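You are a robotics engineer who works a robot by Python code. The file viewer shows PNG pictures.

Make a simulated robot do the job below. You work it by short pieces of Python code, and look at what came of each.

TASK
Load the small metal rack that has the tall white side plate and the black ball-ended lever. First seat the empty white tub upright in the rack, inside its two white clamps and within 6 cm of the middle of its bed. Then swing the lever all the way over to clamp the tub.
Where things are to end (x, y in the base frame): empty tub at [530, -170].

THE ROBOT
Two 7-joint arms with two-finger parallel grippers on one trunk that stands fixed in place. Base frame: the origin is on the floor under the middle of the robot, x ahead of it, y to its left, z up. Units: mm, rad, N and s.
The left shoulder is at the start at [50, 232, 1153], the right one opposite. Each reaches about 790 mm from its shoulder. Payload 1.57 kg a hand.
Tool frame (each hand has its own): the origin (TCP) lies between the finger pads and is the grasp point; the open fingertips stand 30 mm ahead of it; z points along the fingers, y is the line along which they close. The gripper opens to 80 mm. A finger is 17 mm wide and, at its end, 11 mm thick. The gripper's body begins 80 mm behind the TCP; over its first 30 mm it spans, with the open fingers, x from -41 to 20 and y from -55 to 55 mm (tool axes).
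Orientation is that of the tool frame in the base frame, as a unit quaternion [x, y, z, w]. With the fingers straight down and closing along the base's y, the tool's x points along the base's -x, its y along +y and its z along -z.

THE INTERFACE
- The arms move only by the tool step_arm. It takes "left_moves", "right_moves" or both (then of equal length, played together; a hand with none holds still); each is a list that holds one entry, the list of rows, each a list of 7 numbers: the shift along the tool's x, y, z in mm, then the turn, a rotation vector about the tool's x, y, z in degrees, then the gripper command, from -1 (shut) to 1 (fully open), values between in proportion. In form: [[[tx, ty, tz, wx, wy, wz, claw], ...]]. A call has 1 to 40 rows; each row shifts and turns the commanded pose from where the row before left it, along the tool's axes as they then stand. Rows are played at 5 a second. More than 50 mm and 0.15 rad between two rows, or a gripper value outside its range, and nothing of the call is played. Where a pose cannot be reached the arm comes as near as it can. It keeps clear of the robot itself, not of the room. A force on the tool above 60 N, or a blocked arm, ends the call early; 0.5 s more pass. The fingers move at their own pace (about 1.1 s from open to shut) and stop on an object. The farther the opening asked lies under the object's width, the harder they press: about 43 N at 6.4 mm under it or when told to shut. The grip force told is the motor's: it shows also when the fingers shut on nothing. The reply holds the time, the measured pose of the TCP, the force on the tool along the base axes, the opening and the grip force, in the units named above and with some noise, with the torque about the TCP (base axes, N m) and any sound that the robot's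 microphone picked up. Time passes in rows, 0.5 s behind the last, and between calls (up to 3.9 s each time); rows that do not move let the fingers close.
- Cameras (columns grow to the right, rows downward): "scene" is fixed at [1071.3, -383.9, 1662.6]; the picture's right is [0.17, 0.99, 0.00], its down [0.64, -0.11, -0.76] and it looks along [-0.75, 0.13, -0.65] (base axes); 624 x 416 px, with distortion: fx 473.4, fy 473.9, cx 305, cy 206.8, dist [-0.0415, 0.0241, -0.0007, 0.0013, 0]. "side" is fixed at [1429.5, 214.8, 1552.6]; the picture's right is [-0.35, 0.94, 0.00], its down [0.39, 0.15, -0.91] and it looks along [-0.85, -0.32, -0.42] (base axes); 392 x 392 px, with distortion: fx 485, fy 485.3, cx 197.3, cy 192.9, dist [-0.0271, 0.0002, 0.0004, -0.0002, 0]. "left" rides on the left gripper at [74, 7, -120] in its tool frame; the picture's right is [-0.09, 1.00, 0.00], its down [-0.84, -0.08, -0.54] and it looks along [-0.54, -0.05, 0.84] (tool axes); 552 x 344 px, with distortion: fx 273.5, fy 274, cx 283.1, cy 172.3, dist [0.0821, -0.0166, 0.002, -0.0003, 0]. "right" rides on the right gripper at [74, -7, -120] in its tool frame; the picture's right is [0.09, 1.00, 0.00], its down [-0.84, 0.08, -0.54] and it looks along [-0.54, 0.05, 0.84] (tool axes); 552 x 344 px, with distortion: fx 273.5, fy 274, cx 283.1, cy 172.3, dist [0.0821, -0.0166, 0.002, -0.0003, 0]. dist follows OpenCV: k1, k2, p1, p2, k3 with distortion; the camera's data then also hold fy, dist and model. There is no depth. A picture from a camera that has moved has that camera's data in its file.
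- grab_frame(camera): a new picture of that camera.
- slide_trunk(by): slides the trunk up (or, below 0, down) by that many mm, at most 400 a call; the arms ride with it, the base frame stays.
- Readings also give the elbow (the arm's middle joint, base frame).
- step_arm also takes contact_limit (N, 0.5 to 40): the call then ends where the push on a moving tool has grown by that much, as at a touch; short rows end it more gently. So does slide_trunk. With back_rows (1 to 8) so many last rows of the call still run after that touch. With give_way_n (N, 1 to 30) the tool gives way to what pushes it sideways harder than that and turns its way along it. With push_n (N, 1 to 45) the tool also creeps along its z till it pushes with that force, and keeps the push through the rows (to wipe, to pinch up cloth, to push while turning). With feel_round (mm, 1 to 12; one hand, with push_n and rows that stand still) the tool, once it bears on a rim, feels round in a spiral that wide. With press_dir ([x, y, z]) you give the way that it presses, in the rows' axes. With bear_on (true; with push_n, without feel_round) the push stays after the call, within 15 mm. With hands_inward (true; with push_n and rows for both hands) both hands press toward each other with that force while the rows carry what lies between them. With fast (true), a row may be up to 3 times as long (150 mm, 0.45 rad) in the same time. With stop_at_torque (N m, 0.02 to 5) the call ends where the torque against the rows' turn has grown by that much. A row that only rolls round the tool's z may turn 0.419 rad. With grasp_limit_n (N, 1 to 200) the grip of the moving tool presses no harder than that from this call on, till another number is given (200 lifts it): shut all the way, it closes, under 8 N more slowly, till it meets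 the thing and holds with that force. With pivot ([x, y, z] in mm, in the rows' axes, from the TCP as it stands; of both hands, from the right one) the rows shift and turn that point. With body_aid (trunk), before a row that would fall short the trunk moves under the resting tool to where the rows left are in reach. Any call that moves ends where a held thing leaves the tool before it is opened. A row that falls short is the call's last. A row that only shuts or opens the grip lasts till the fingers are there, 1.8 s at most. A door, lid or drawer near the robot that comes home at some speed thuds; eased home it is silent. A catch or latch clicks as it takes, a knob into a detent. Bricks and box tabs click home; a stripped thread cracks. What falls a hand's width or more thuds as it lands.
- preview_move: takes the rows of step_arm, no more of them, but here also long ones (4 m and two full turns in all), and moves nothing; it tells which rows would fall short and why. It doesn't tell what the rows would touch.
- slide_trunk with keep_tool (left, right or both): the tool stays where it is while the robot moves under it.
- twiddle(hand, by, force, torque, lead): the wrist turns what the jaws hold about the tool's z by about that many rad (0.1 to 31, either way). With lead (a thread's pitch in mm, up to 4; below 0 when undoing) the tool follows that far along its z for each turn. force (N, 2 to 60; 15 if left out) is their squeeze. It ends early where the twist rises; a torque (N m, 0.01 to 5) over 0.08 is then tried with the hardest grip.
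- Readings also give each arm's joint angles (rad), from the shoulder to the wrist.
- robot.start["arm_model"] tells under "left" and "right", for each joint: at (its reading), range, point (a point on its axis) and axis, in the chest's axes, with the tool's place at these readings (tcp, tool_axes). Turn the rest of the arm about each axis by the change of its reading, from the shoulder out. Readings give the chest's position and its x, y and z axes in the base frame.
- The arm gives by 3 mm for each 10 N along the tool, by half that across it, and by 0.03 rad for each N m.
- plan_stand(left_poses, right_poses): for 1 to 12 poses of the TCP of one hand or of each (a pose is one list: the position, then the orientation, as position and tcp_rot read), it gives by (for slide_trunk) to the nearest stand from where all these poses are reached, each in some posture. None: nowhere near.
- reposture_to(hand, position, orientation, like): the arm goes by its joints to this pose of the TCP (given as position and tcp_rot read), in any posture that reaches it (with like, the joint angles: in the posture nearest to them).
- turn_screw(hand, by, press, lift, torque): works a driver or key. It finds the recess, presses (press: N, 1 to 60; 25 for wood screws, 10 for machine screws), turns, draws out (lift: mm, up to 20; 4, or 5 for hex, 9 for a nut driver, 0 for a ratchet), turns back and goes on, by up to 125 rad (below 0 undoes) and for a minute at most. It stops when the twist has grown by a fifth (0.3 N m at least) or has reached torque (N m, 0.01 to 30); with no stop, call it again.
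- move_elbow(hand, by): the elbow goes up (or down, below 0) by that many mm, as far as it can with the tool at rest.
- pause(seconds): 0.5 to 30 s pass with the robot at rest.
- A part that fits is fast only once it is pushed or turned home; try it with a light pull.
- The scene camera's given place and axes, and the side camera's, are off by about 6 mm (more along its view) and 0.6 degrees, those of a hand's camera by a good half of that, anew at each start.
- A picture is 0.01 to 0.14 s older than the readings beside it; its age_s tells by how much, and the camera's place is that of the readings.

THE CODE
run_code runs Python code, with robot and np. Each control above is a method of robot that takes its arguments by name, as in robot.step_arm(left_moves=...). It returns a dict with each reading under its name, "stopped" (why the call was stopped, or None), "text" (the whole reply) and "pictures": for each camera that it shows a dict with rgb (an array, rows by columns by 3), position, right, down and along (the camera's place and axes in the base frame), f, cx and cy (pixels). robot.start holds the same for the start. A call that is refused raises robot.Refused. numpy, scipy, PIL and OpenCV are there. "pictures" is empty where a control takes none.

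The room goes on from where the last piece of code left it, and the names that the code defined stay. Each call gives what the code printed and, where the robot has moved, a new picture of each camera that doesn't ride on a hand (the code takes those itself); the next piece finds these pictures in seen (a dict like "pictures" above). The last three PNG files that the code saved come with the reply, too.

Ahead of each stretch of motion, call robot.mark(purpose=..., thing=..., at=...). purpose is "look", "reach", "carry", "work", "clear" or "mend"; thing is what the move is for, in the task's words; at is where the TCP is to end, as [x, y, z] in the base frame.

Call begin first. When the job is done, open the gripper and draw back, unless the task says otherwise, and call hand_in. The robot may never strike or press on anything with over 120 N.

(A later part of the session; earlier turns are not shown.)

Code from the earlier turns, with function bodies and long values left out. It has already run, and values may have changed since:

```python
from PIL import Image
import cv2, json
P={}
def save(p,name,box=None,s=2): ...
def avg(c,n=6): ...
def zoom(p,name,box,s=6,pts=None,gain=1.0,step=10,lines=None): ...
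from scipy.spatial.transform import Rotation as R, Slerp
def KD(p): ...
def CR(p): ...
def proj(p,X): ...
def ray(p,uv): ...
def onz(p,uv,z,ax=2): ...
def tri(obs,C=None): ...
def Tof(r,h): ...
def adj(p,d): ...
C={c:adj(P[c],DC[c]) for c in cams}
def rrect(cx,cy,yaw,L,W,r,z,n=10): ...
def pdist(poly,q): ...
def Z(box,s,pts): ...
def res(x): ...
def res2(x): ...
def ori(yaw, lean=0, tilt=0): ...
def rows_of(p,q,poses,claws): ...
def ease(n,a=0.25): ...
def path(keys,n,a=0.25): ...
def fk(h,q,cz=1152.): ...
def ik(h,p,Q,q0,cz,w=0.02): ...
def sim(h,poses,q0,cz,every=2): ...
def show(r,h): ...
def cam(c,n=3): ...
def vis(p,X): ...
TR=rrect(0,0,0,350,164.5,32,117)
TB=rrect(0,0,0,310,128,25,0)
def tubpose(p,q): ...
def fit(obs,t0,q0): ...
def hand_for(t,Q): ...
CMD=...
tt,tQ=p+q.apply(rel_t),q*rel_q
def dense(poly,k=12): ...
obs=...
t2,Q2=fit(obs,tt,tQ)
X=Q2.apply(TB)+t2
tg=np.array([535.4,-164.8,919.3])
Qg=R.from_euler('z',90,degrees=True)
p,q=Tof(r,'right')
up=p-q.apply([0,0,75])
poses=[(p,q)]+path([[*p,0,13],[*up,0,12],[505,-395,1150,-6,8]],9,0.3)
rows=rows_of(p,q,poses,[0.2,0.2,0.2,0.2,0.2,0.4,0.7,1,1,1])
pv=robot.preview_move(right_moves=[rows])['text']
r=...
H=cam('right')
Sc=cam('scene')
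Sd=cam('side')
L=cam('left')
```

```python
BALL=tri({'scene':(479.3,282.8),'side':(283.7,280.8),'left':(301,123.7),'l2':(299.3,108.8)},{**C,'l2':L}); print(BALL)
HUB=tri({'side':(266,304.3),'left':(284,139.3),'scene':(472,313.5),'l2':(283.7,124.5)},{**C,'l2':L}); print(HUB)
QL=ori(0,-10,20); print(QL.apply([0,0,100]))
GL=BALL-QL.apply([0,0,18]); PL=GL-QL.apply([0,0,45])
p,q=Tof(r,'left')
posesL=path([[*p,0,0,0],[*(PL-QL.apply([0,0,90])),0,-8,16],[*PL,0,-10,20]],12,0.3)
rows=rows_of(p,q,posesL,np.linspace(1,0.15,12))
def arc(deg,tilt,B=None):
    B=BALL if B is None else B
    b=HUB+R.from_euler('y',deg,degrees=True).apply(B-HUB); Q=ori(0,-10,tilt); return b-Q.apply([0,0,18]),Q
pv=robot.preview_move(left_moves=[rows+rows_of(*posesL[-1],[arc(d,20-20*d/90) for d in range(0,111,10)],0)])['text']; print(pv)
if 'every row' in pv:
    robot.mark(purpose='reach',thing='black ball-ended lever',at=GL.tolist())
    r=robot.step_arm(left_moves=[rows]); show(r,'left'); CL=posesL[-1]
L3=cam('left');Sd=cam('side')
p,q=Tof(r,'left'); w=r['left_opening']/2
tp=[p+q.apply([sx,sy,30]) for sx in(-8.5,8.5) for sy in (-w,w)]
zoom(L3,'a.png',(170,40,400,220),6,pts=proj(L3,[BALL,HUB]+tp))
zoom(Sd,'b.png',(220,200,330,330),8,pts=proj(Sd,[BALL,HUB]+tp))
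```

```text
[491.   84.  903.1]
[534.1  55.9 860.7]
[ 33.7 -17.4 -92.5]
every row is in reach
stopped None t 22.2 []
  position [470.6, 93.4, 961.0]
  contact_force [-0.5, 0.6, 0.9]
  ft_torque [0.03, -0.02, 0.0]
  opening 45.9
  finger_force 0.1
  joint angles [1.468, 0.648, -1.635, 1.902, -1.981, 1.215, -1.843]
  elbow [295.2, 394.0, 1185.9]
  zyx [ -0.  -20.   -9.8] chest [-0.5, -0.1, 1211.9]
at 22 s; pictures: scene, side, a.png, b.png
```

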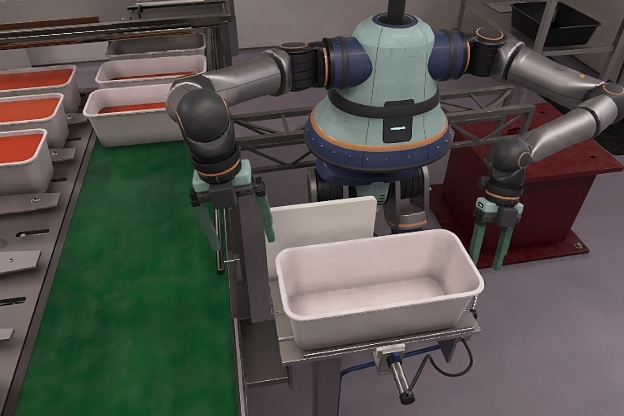

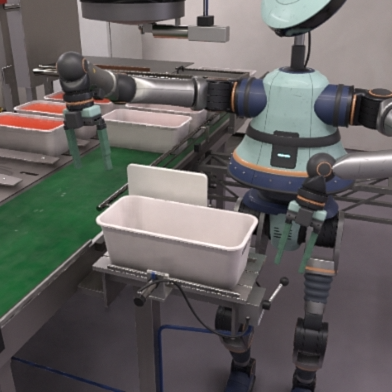

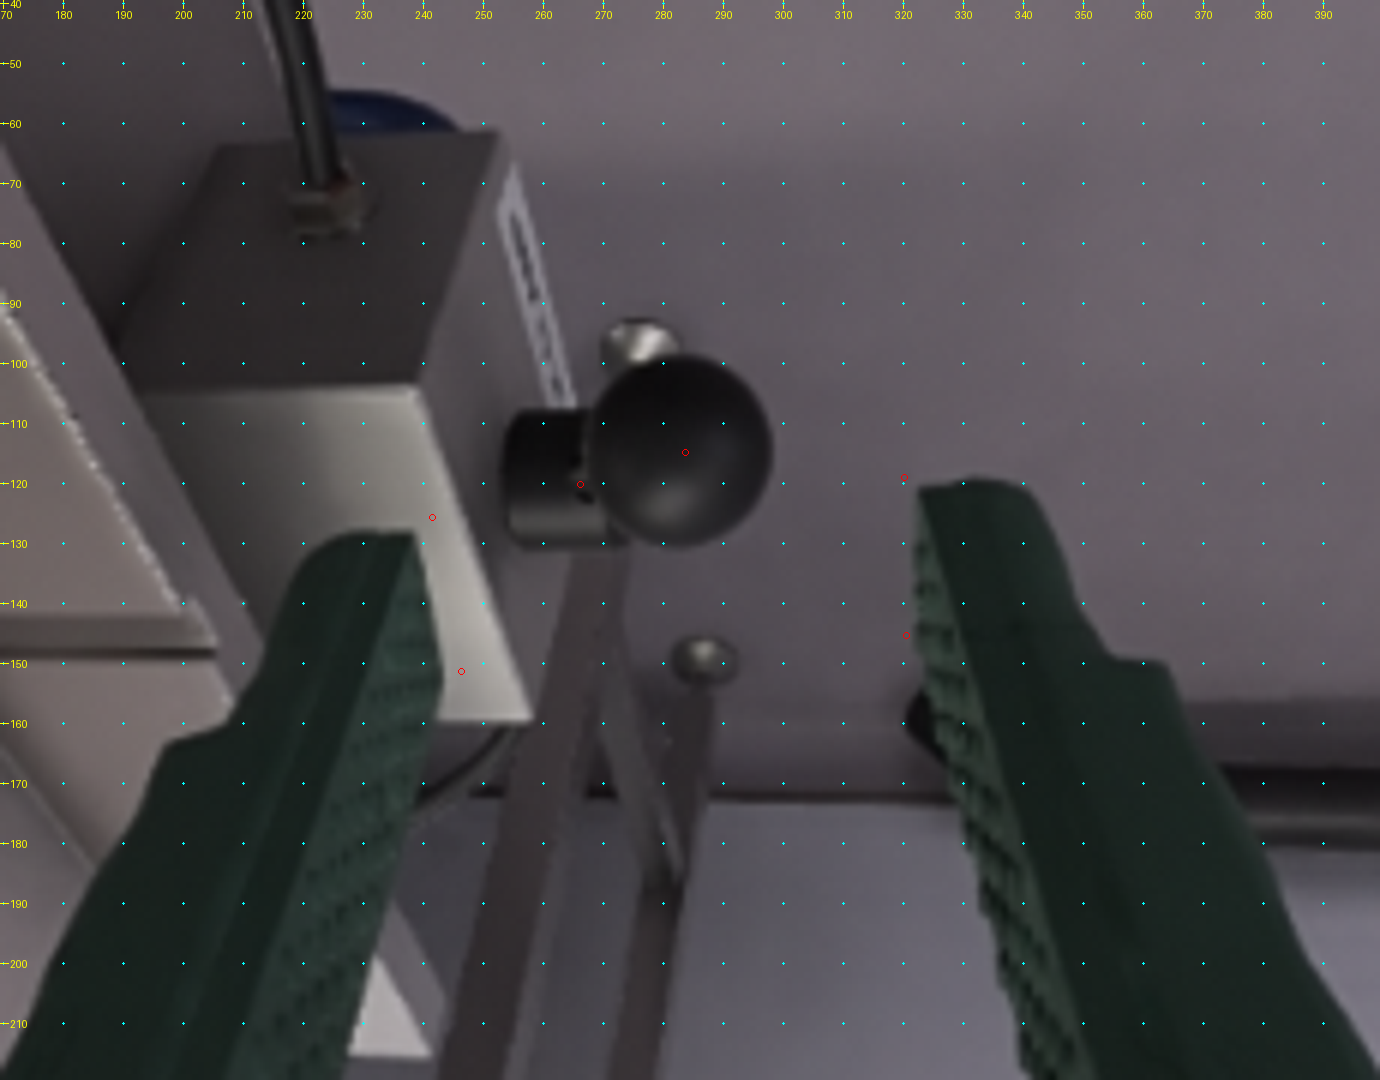

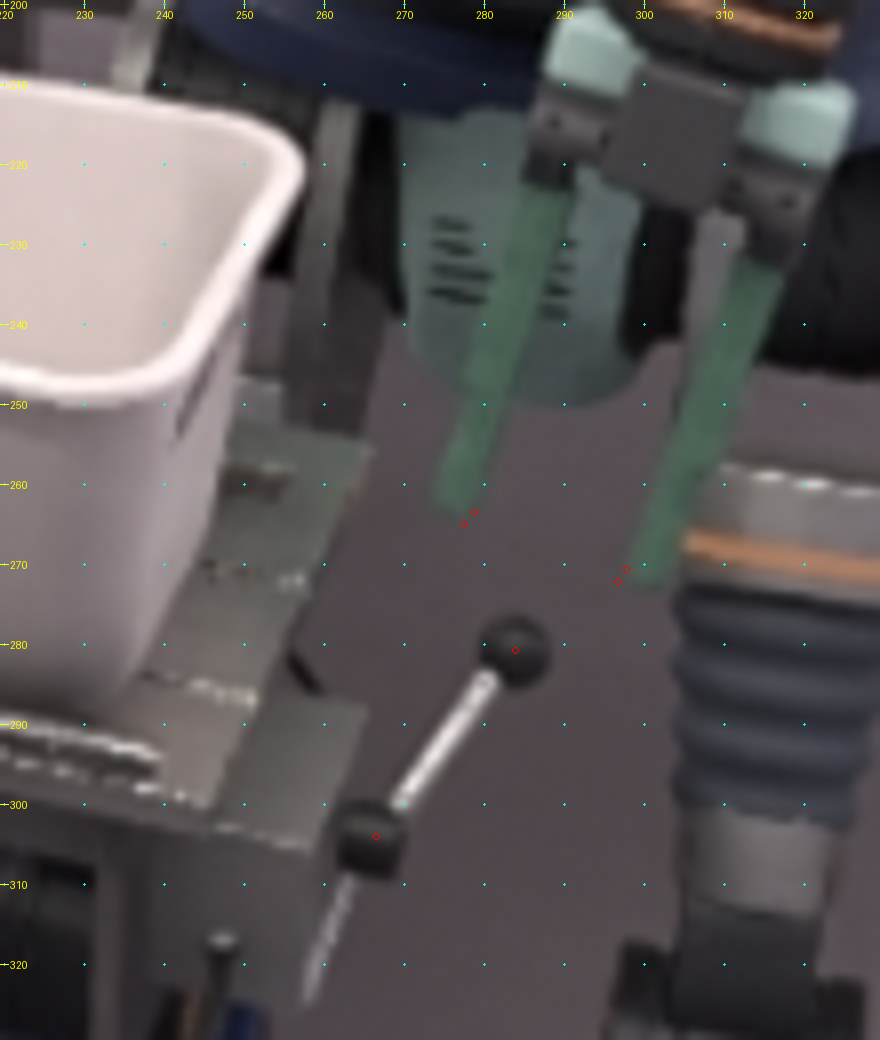

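```python
robot.mark(purpose='reach',thing='black ball-ended lever',at=GL.tolist())
poses=[(PL+(GL-PL)*s,QL) for s in ease(4,0.3)]
r=robot.step_arm(left_moves=[rows_of(*CL,poses,[.15,.15,.1,0])+[[0,0,0,0,0,0,-1]]],grasp_limit_n=30); show(r,'left'); CL=poses[-1]
L4=cam('left');Sd=cam('side')
zoom(L4,'a.png',(170,40,400,220),5,pts=proj(L4,[BALL,HUB]))
zoom(Sd,'b.png',(220,200,330,330),8,pts=proj(Sd,[BALL,HUB]))
# rectify the label on the valve box
xs,zs=np.meshgrid(np.linspace(575,495,640),np.linspace(885,805,640))
out=[]
for c in (L3,L4):
    uv=proj(c,np.c_[xs.ravel(),np.full(xs.size,44.),zs.ravel()]).reshape(640,640,2).astype(np.float32)
    out.append(cv2.remap(np.clip(c['rgb']*1.6,0,255).astype(np.uint8),uv[...,0],uv[...,1],cv2.INTER_CUBIC))
Image.fromarray(np.hstack(out)).save('c.png')
```

```text
stopped None t 24.5 []
  position [486.7, 89.1, 918.4]
  contact_force [0.9, -0.6, -0.3]
  ft_torque [0.03, -0.02, -0.01]
  opening 21.1
  finger_force 27.6
  joint angles [1.389, 0.593, -1.669, 1.789, -2.046, 1.131, -1.868]
  elbow [300.8, 381.8, 1164.1]
  zyx [  0.2 -19.8 -10.3] chest [-0.6, -0.1, 1211.9]
at 25 s; pictures: scene, side, a.png, b.png, c.png
```

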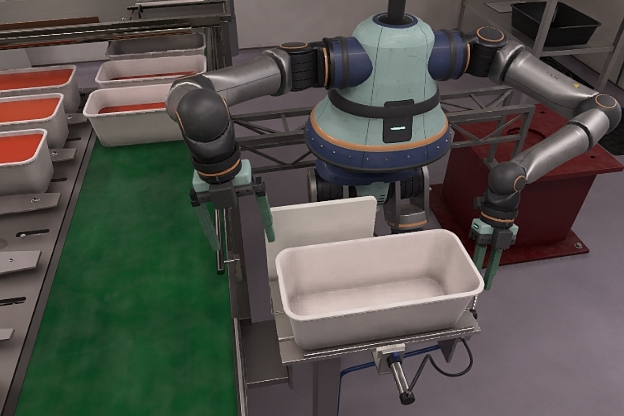

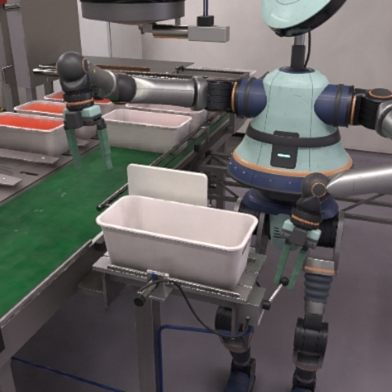

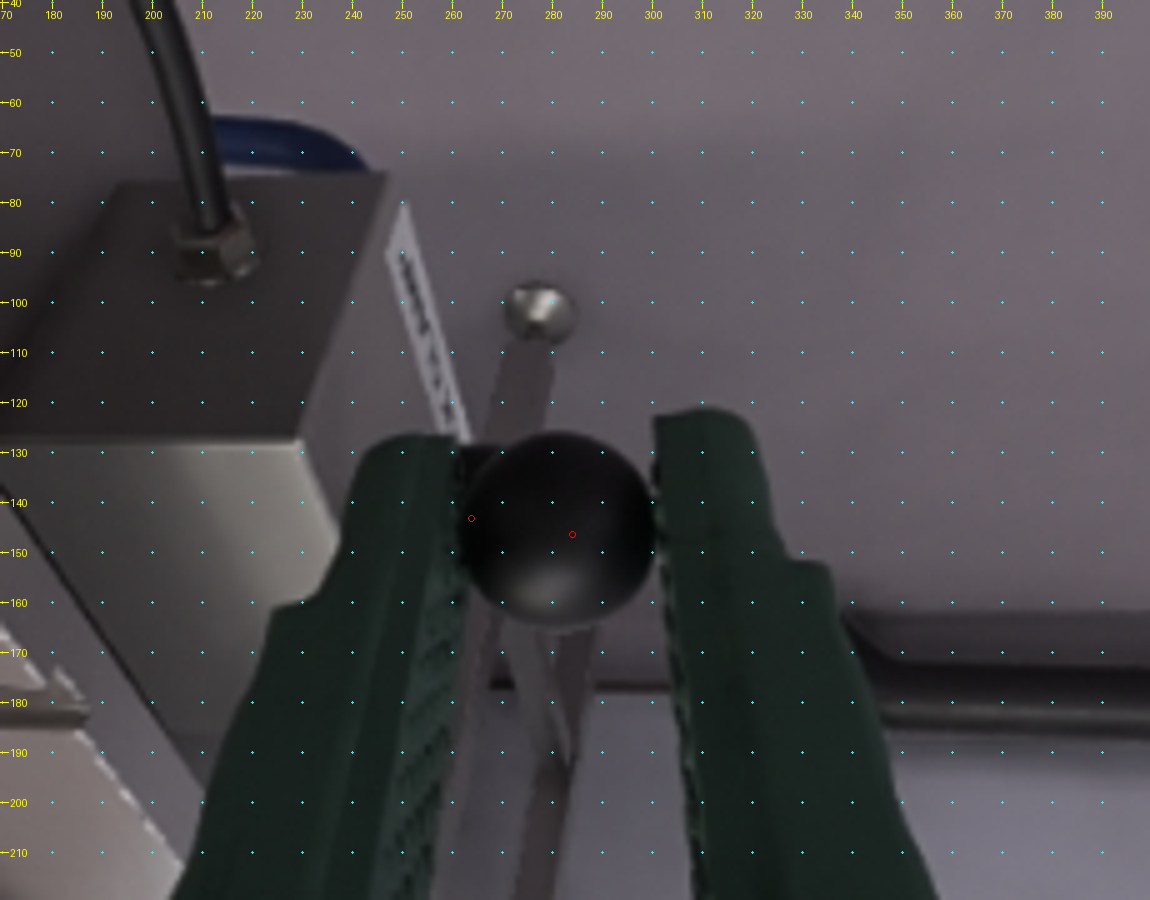

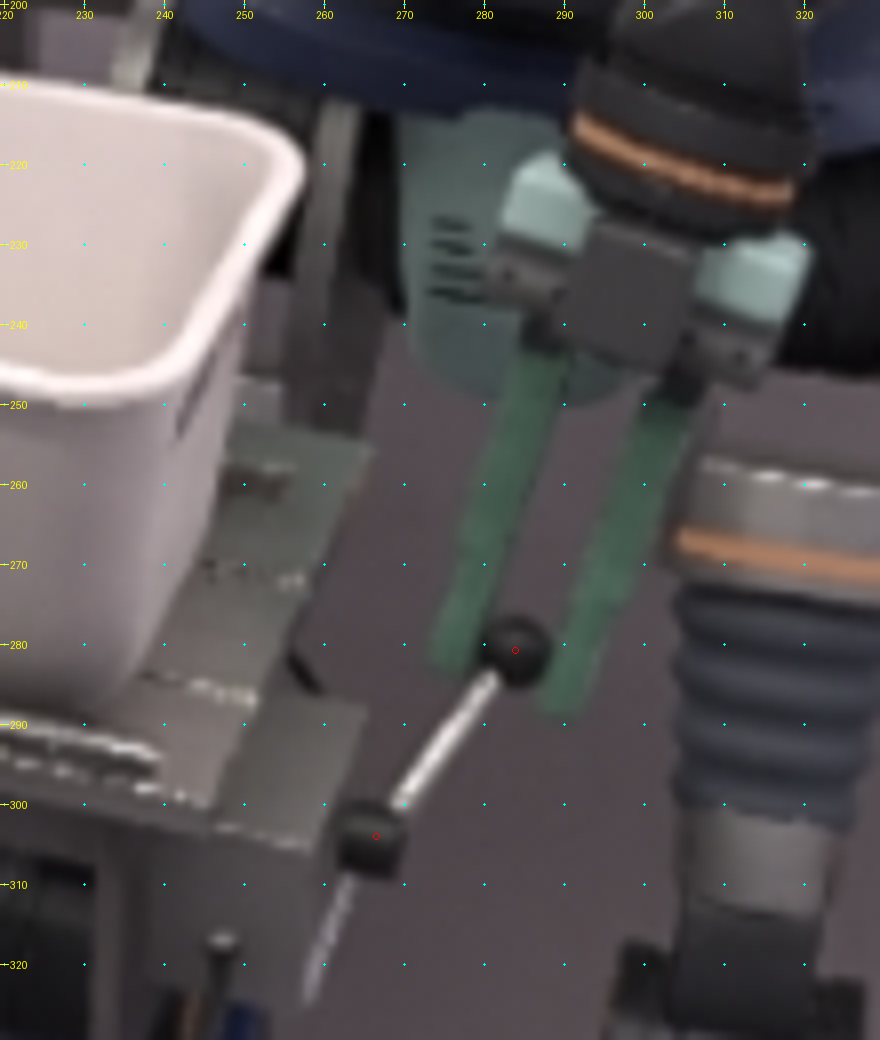

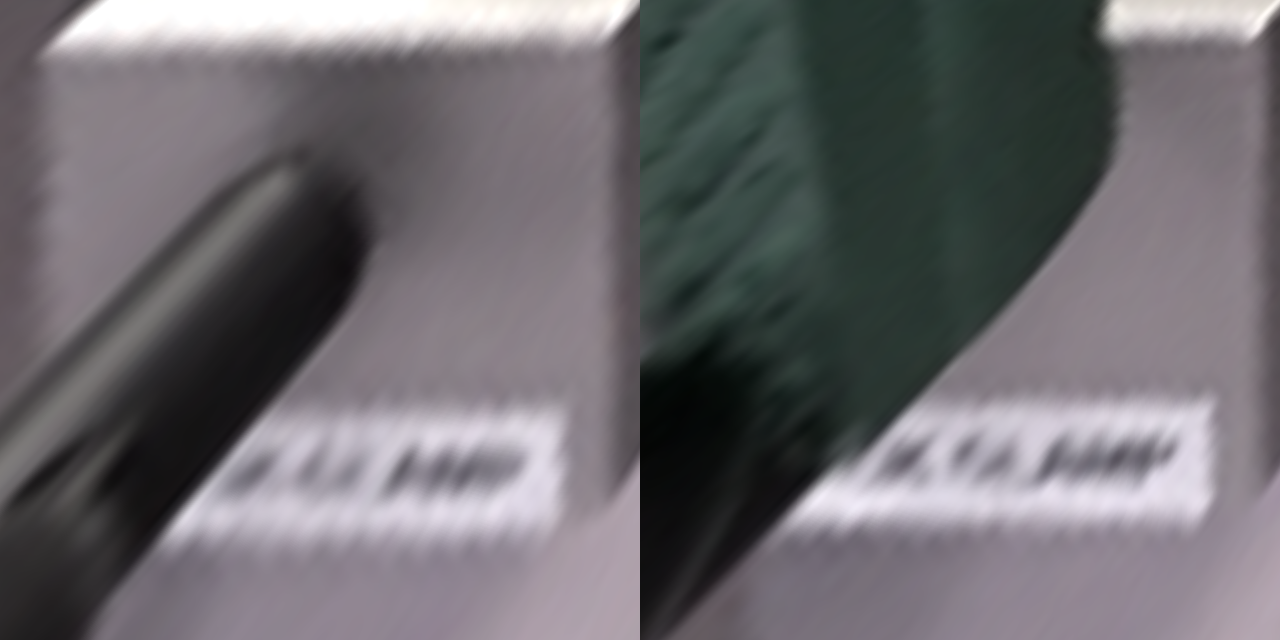

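```python
HUB=np.array([534.7,55.9,860.])
robot.mark(purpose='work',thing='black ball-ended lever',at=arc(90,0)[0].tolist())
degs=list(np.arange(4.5,86,4.5))+[88.5,91,93.5,96,98,100]
posesW=[arc(d,20-20*d/90) for d in degs]
r=robot.step_arm(left_moves=[rows_of(*CL,posesW,-1)],contact_limit=14); show(r,'left'); print(r['text'][:400])
p,q=Tof(r,'left'); b=p+q.apply([0,0,18])-HUB; print('angle',np.degrees(np.arctan2(b[0],b[2])),np.hypot(b[0],b[2]))
L5=cam('left');Sd=cam('side');Sc=cam('scene')
zoom(L5,'a.png',(0,0,552,344),2,step=50)
zoom(Sd,'b.png',(80,170,330,340),5)
zoom(Sc,'c.png',(250,190,540,416),4)
```

```text
stopped stopped in row 24 (left hand): the force on the tool changed by as much as was asked; the commanded pose now lies on the row's line, as far along as the tool got t 30.0 ['heard: click']
  position [577.8, 88.1, 920.7]
  contact_force [-3.7, 1.7, 0.3]
  ft_torque [0.07, 0.04, 0.02]
  opening 21.1
  finger_force 27.2
  joint angles [1.4, 0.176, -1.534, 0.759, -1.522, 1.382, -2.583]
  elbow [339.5, 264.6, 1162.2]
  zyx [ -0.3   1.7 -10.3] chest [-1.1, 0.1, 1211.9]
t: 30.0
left_position: [577.8, 88.1, 920.7]
left_tcp_rot: [0.001, 0.996, -0.09, -0.015]
left_contact_force: [-3.7, 1.7, 0.3]
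left_ft_torque: [0.07, 0.04, 0.02]
left_opening: 21.1
left_finger_force: 27.2
left_joint angles: [1.4, 0.176, -1.534, 0.759, -1.522, 1.382, -2.583]
left_elbow: [339.5, 264.6, 1162.2]
right_position: [506.4, -394.5, 1150.8]
right_tcp_rot: [0.049, 0.996, 0.069, 0.003]
right_co
angle 44.7050195903162 60.49994054225702
at 30 s; pictures: scene, side, a.png, b.png, c.png
```

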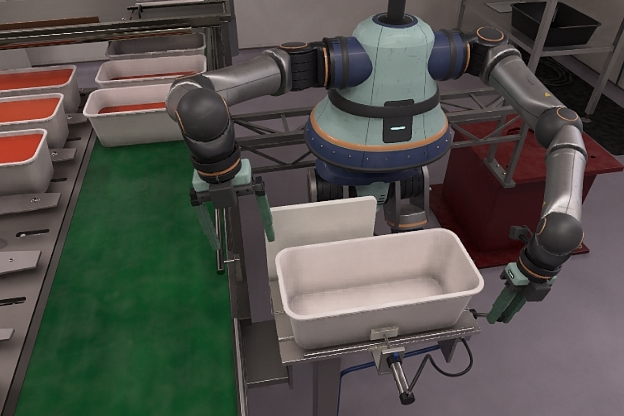

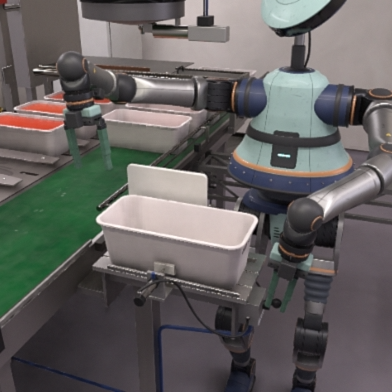

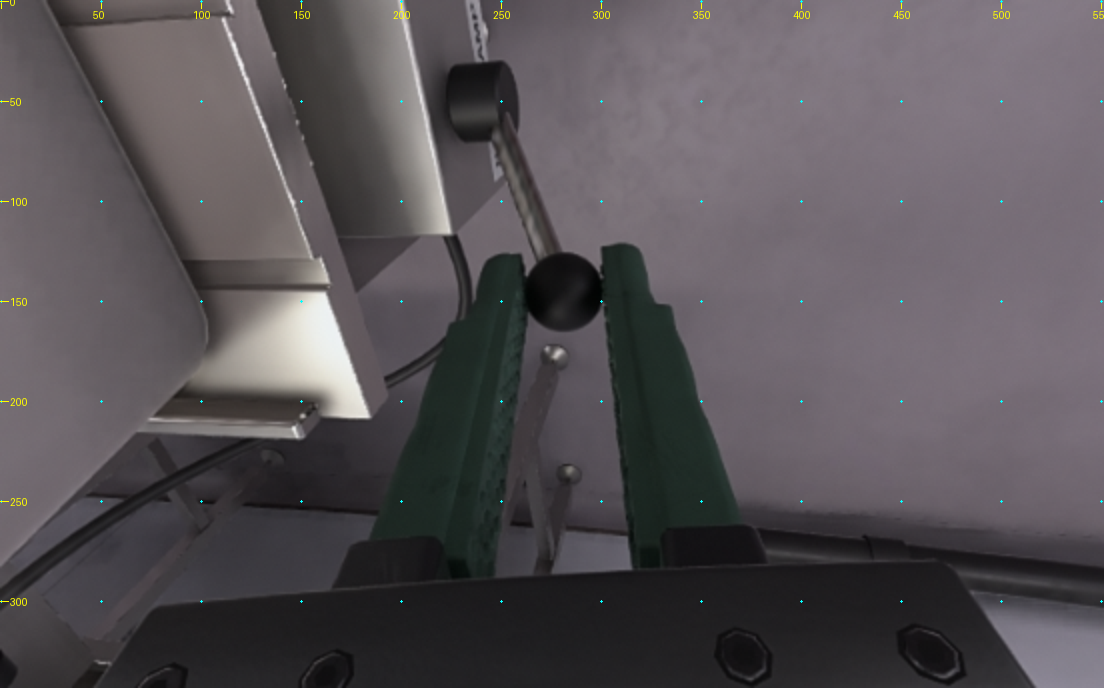

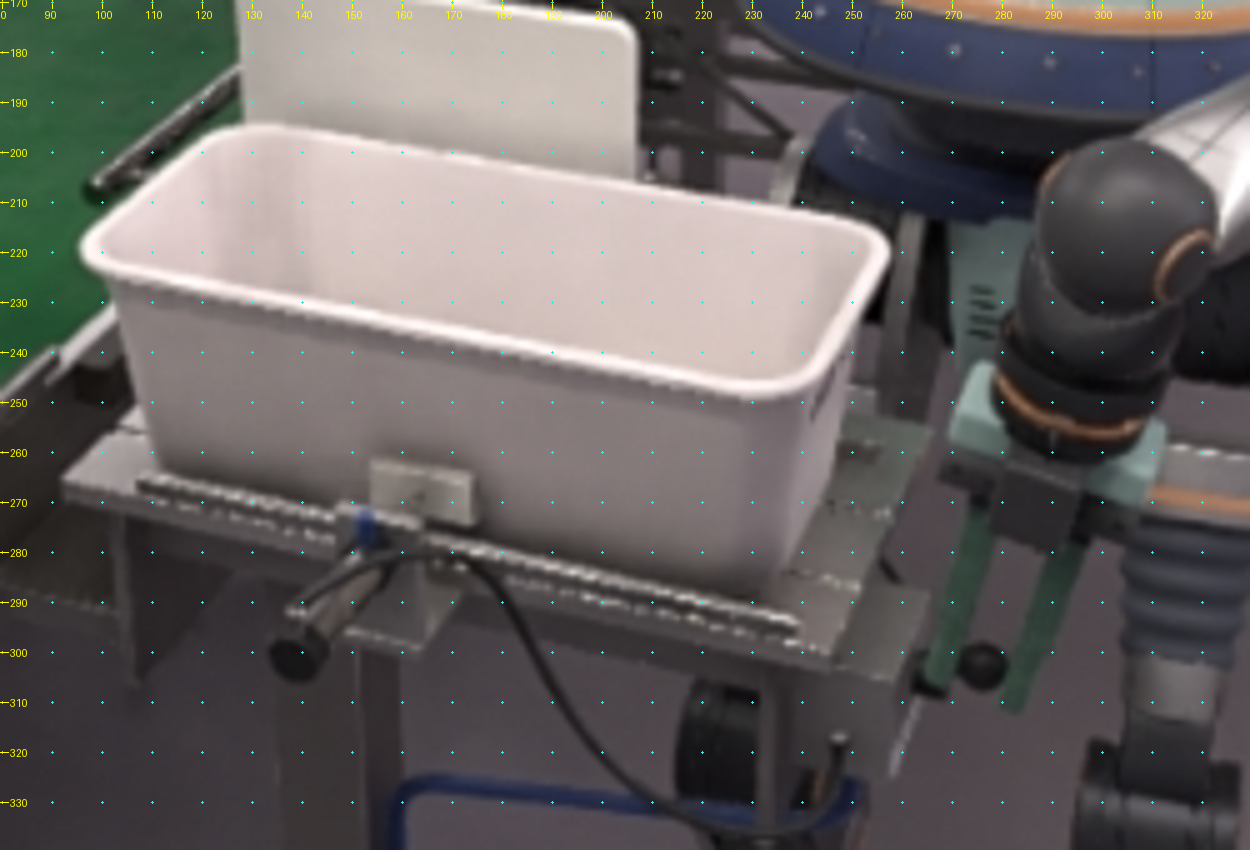

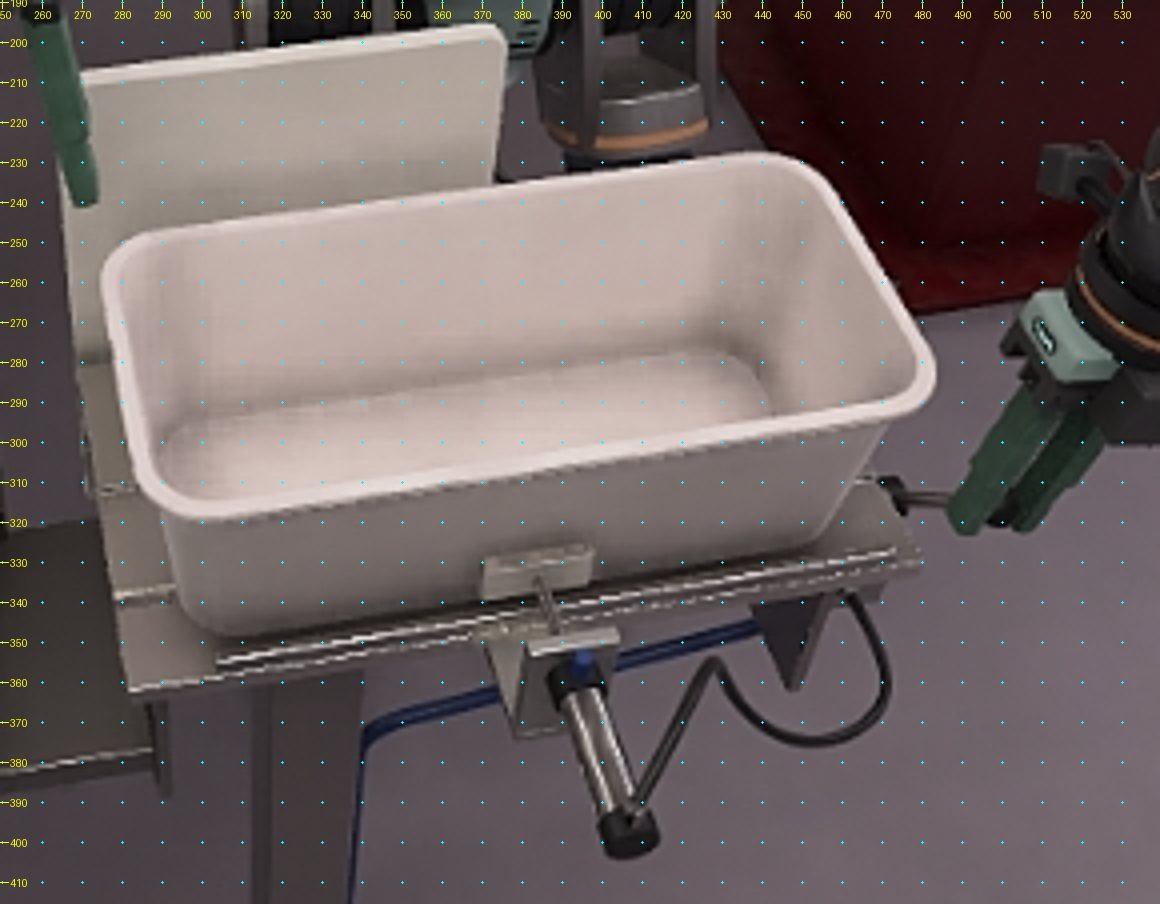

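```python
robot.mark(purpose='clear',thing='black ball-ended lever',at=[460,120,1130])
p,q=Tof(r,'left')
up=p-q.apply([0,0,50])
poses=[(p,q)]+path([[*p,0,-10,-1.7],[*(up-[4,0,0]),0,-9,-1],[460,120,1130,0,-5,0]],10,0.3)
rows=rows_of(p,q,poses,[0.1,0.1,0.1,0.2,0.4,0.6,0.8,1,1,1,1])
pv=robot.preview_move(left_moves=[rows])['text']; print(pv)
if 'every row' in pv:
    r=robot.step_arm(left_moves=[rows]); show(r,'left')
L6=cam('left');Sd=cam('side');Sc=cam('scene')
zoom(L6,'a.png',(0,0,552,344),3,step=50)
zoom(Sd,'b.png',(80,170,330,340),5)
zoom(Sc,'c.png',(250,190,540,416),4)
```

```text
every row is in reach
stopped None t 33.8 []
  position [461.2, 117.6, 1129.4]
  contact_force [-1.0, 0.2, -1.1]
  ft_torque [0.0, -0.04, -0.01]
  opening 79.7
  finger_force 0.0
  joint angles [1.761, 0.536, -1.412, 1.567, -1.374, 1.747, -2.065]
  elbow [309.5, 365.8, 1265.1]
  zyx [ 0.4 -0.7 -4.7] chest [-0.6, -0.1, 1211.9]
at 34 s; pictures: scene, side, a.png, b.png, c.png
```

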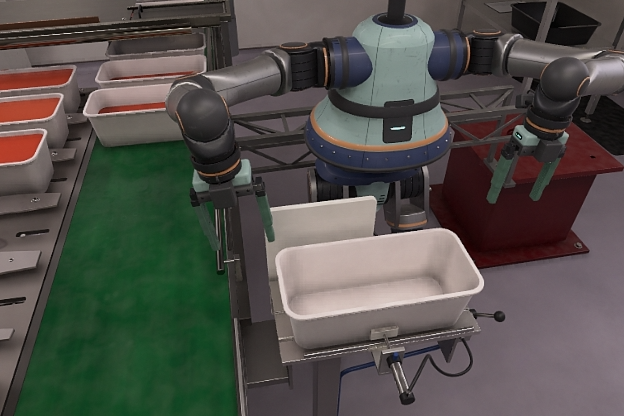

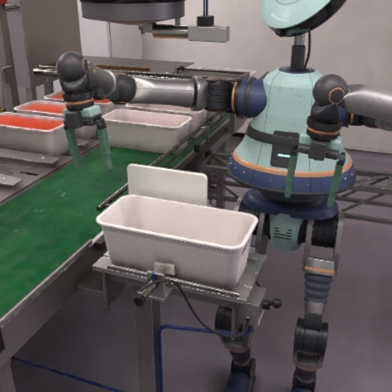

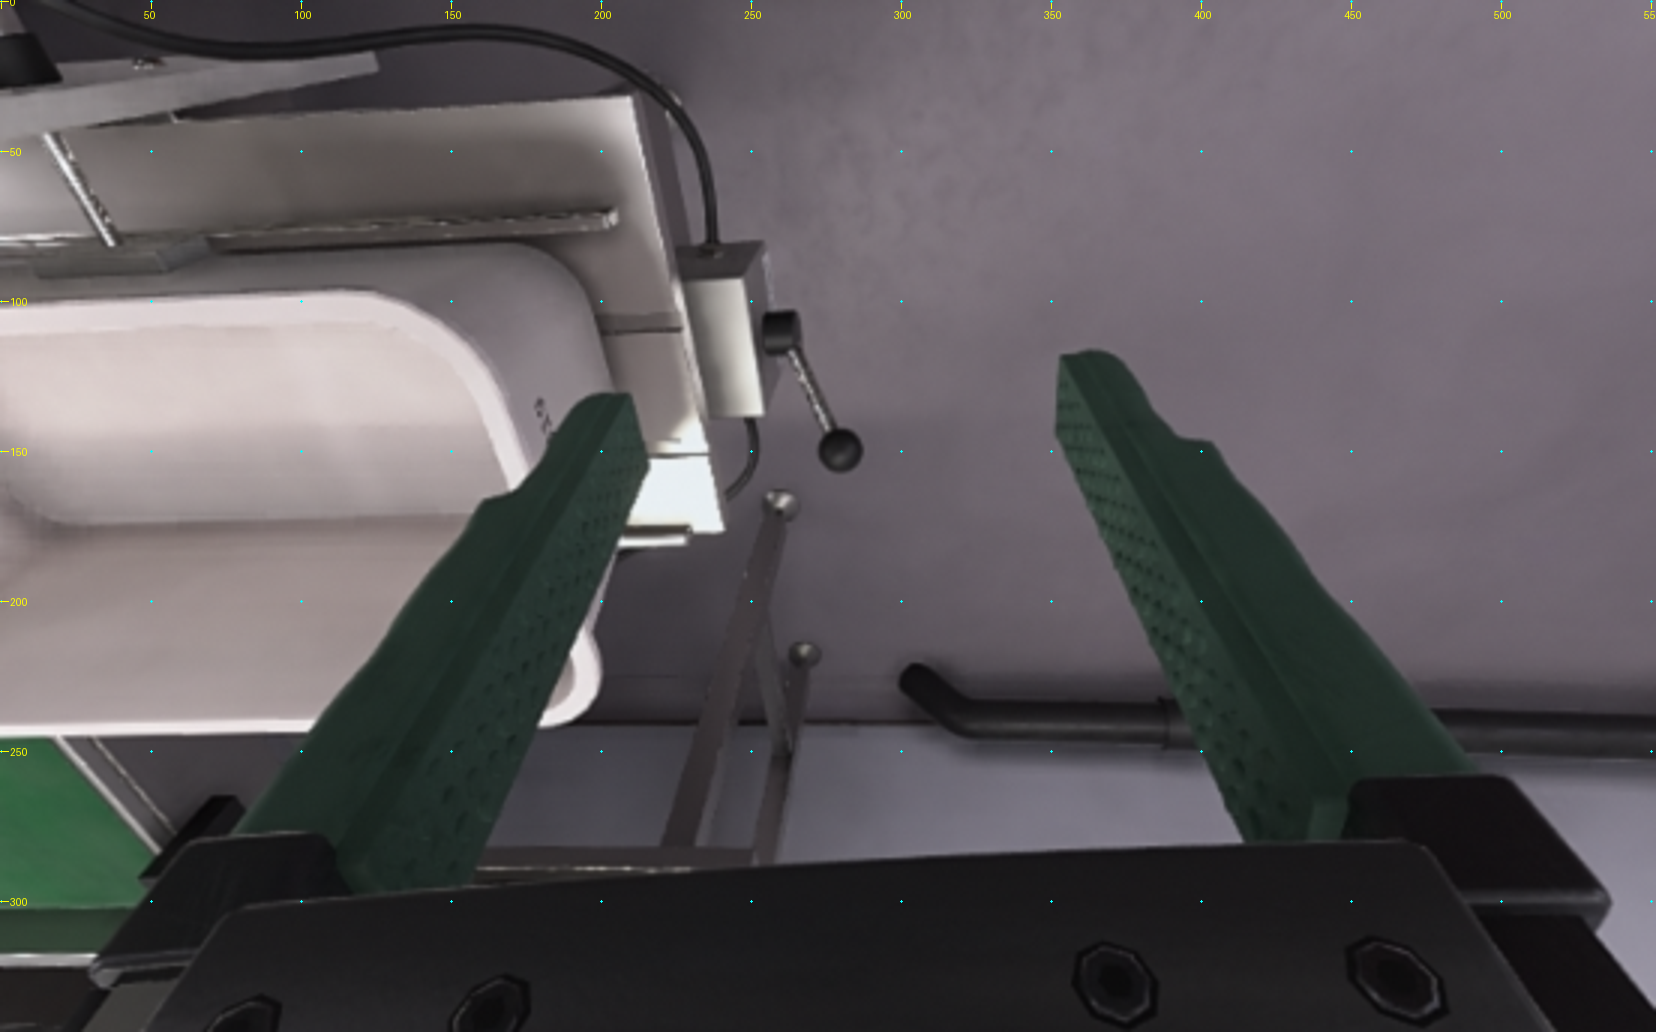

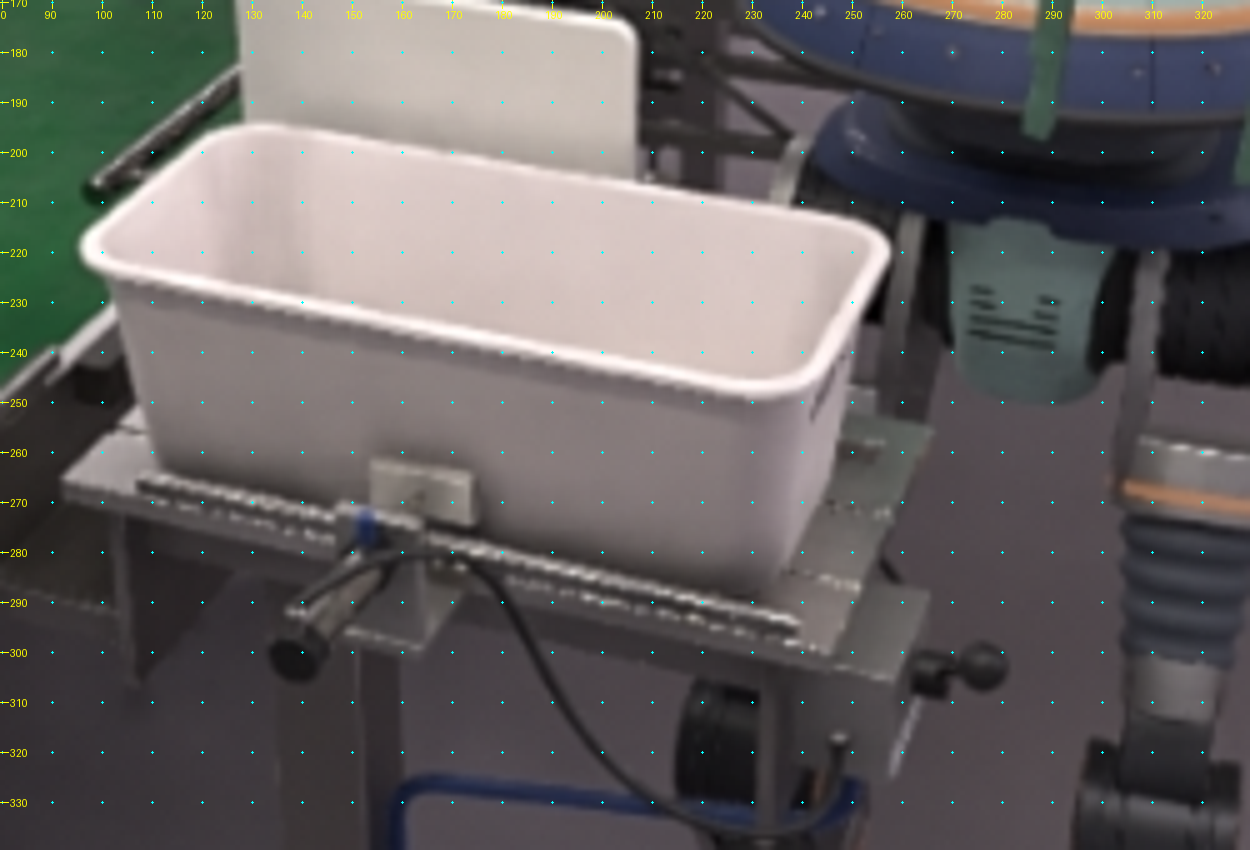

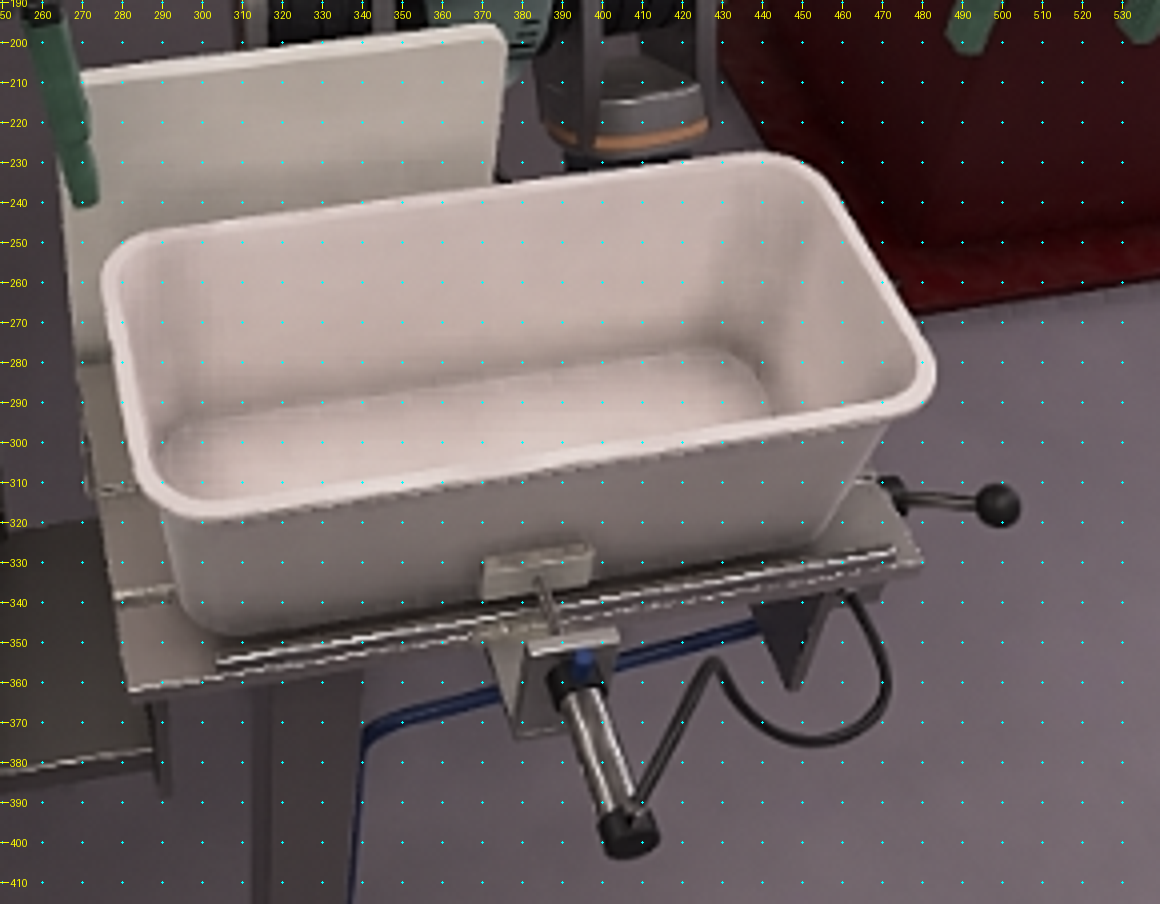

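```python
B2=tri({'s':Z((250,190),4,[(998,505)])[0],'d':Z((80,170),5,[(984,666)])[0],'l':Z((0,0),3,[(840,450)])[0]},{'s':Sc,'d':Sd,'l':L6})
for b in (BALL-HUB,B2-HUB): print(np.degrees(np.arctan2(b[0],b[2])),np.hypot(b[0],b[2]))
t3,Q3=fit([(Sc,TR,Z((250,190),4,[(160,229),(450,189),(750,151),(825,178),(885,280),(936,375),(895,414),(600,455),(300,506),(200,519),(135,480),(117,380),(101,280)])),
(Sd,TR,Z((80,170),5,[(260,123),(550,165),(840,212),(890,250),(850,330),(750,394),(400,334),(110,280),(80,245),(150,180)])),
(L6,TR,Z((0,0),3,[(100,299),(320,290),(440,330),(505,415),(601,675),(200,734)]))],tg,Qg)
print(t3,Q3.as_euler('ZYX',degrees=True))
d=np.abs(Sc['rgb']-P['scene']['rgb']).max(2); Image.fromarray(np.clip(d*4,0,255).astype(np.uint8)).resize((1248,832)).save('a.png')
```

```text
-45.39742476441371 61.34272953656878
44.34946529583394 60.60137700455933
res [ 0.2  0.1 -0.8 -0.3 -1.   0.   0.6 -1.3 -0.6 -0.7 -0.1 -0.6 -0.8 -0.2  0.1 -0.1  0.7  0.9  1.   1.4  1.3 -0.4 -0.5  1.1  0.7 -1.6 -0.7  0.5  1.6]
[ 531.6 -164.8  923.6] [90.6 -0.3  0.7]
at 34 s; pictures: a.png
```

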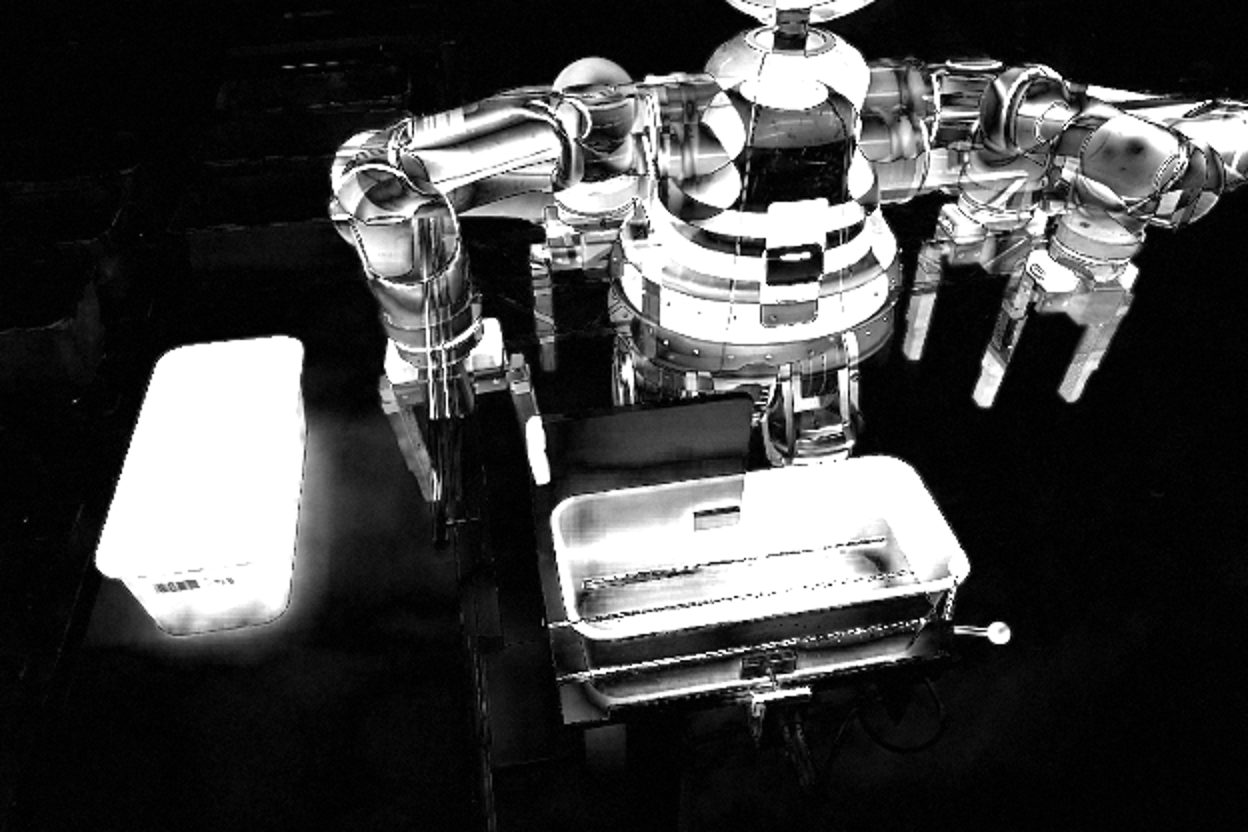

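Request:
hand_in()

```text
Handed in.
```

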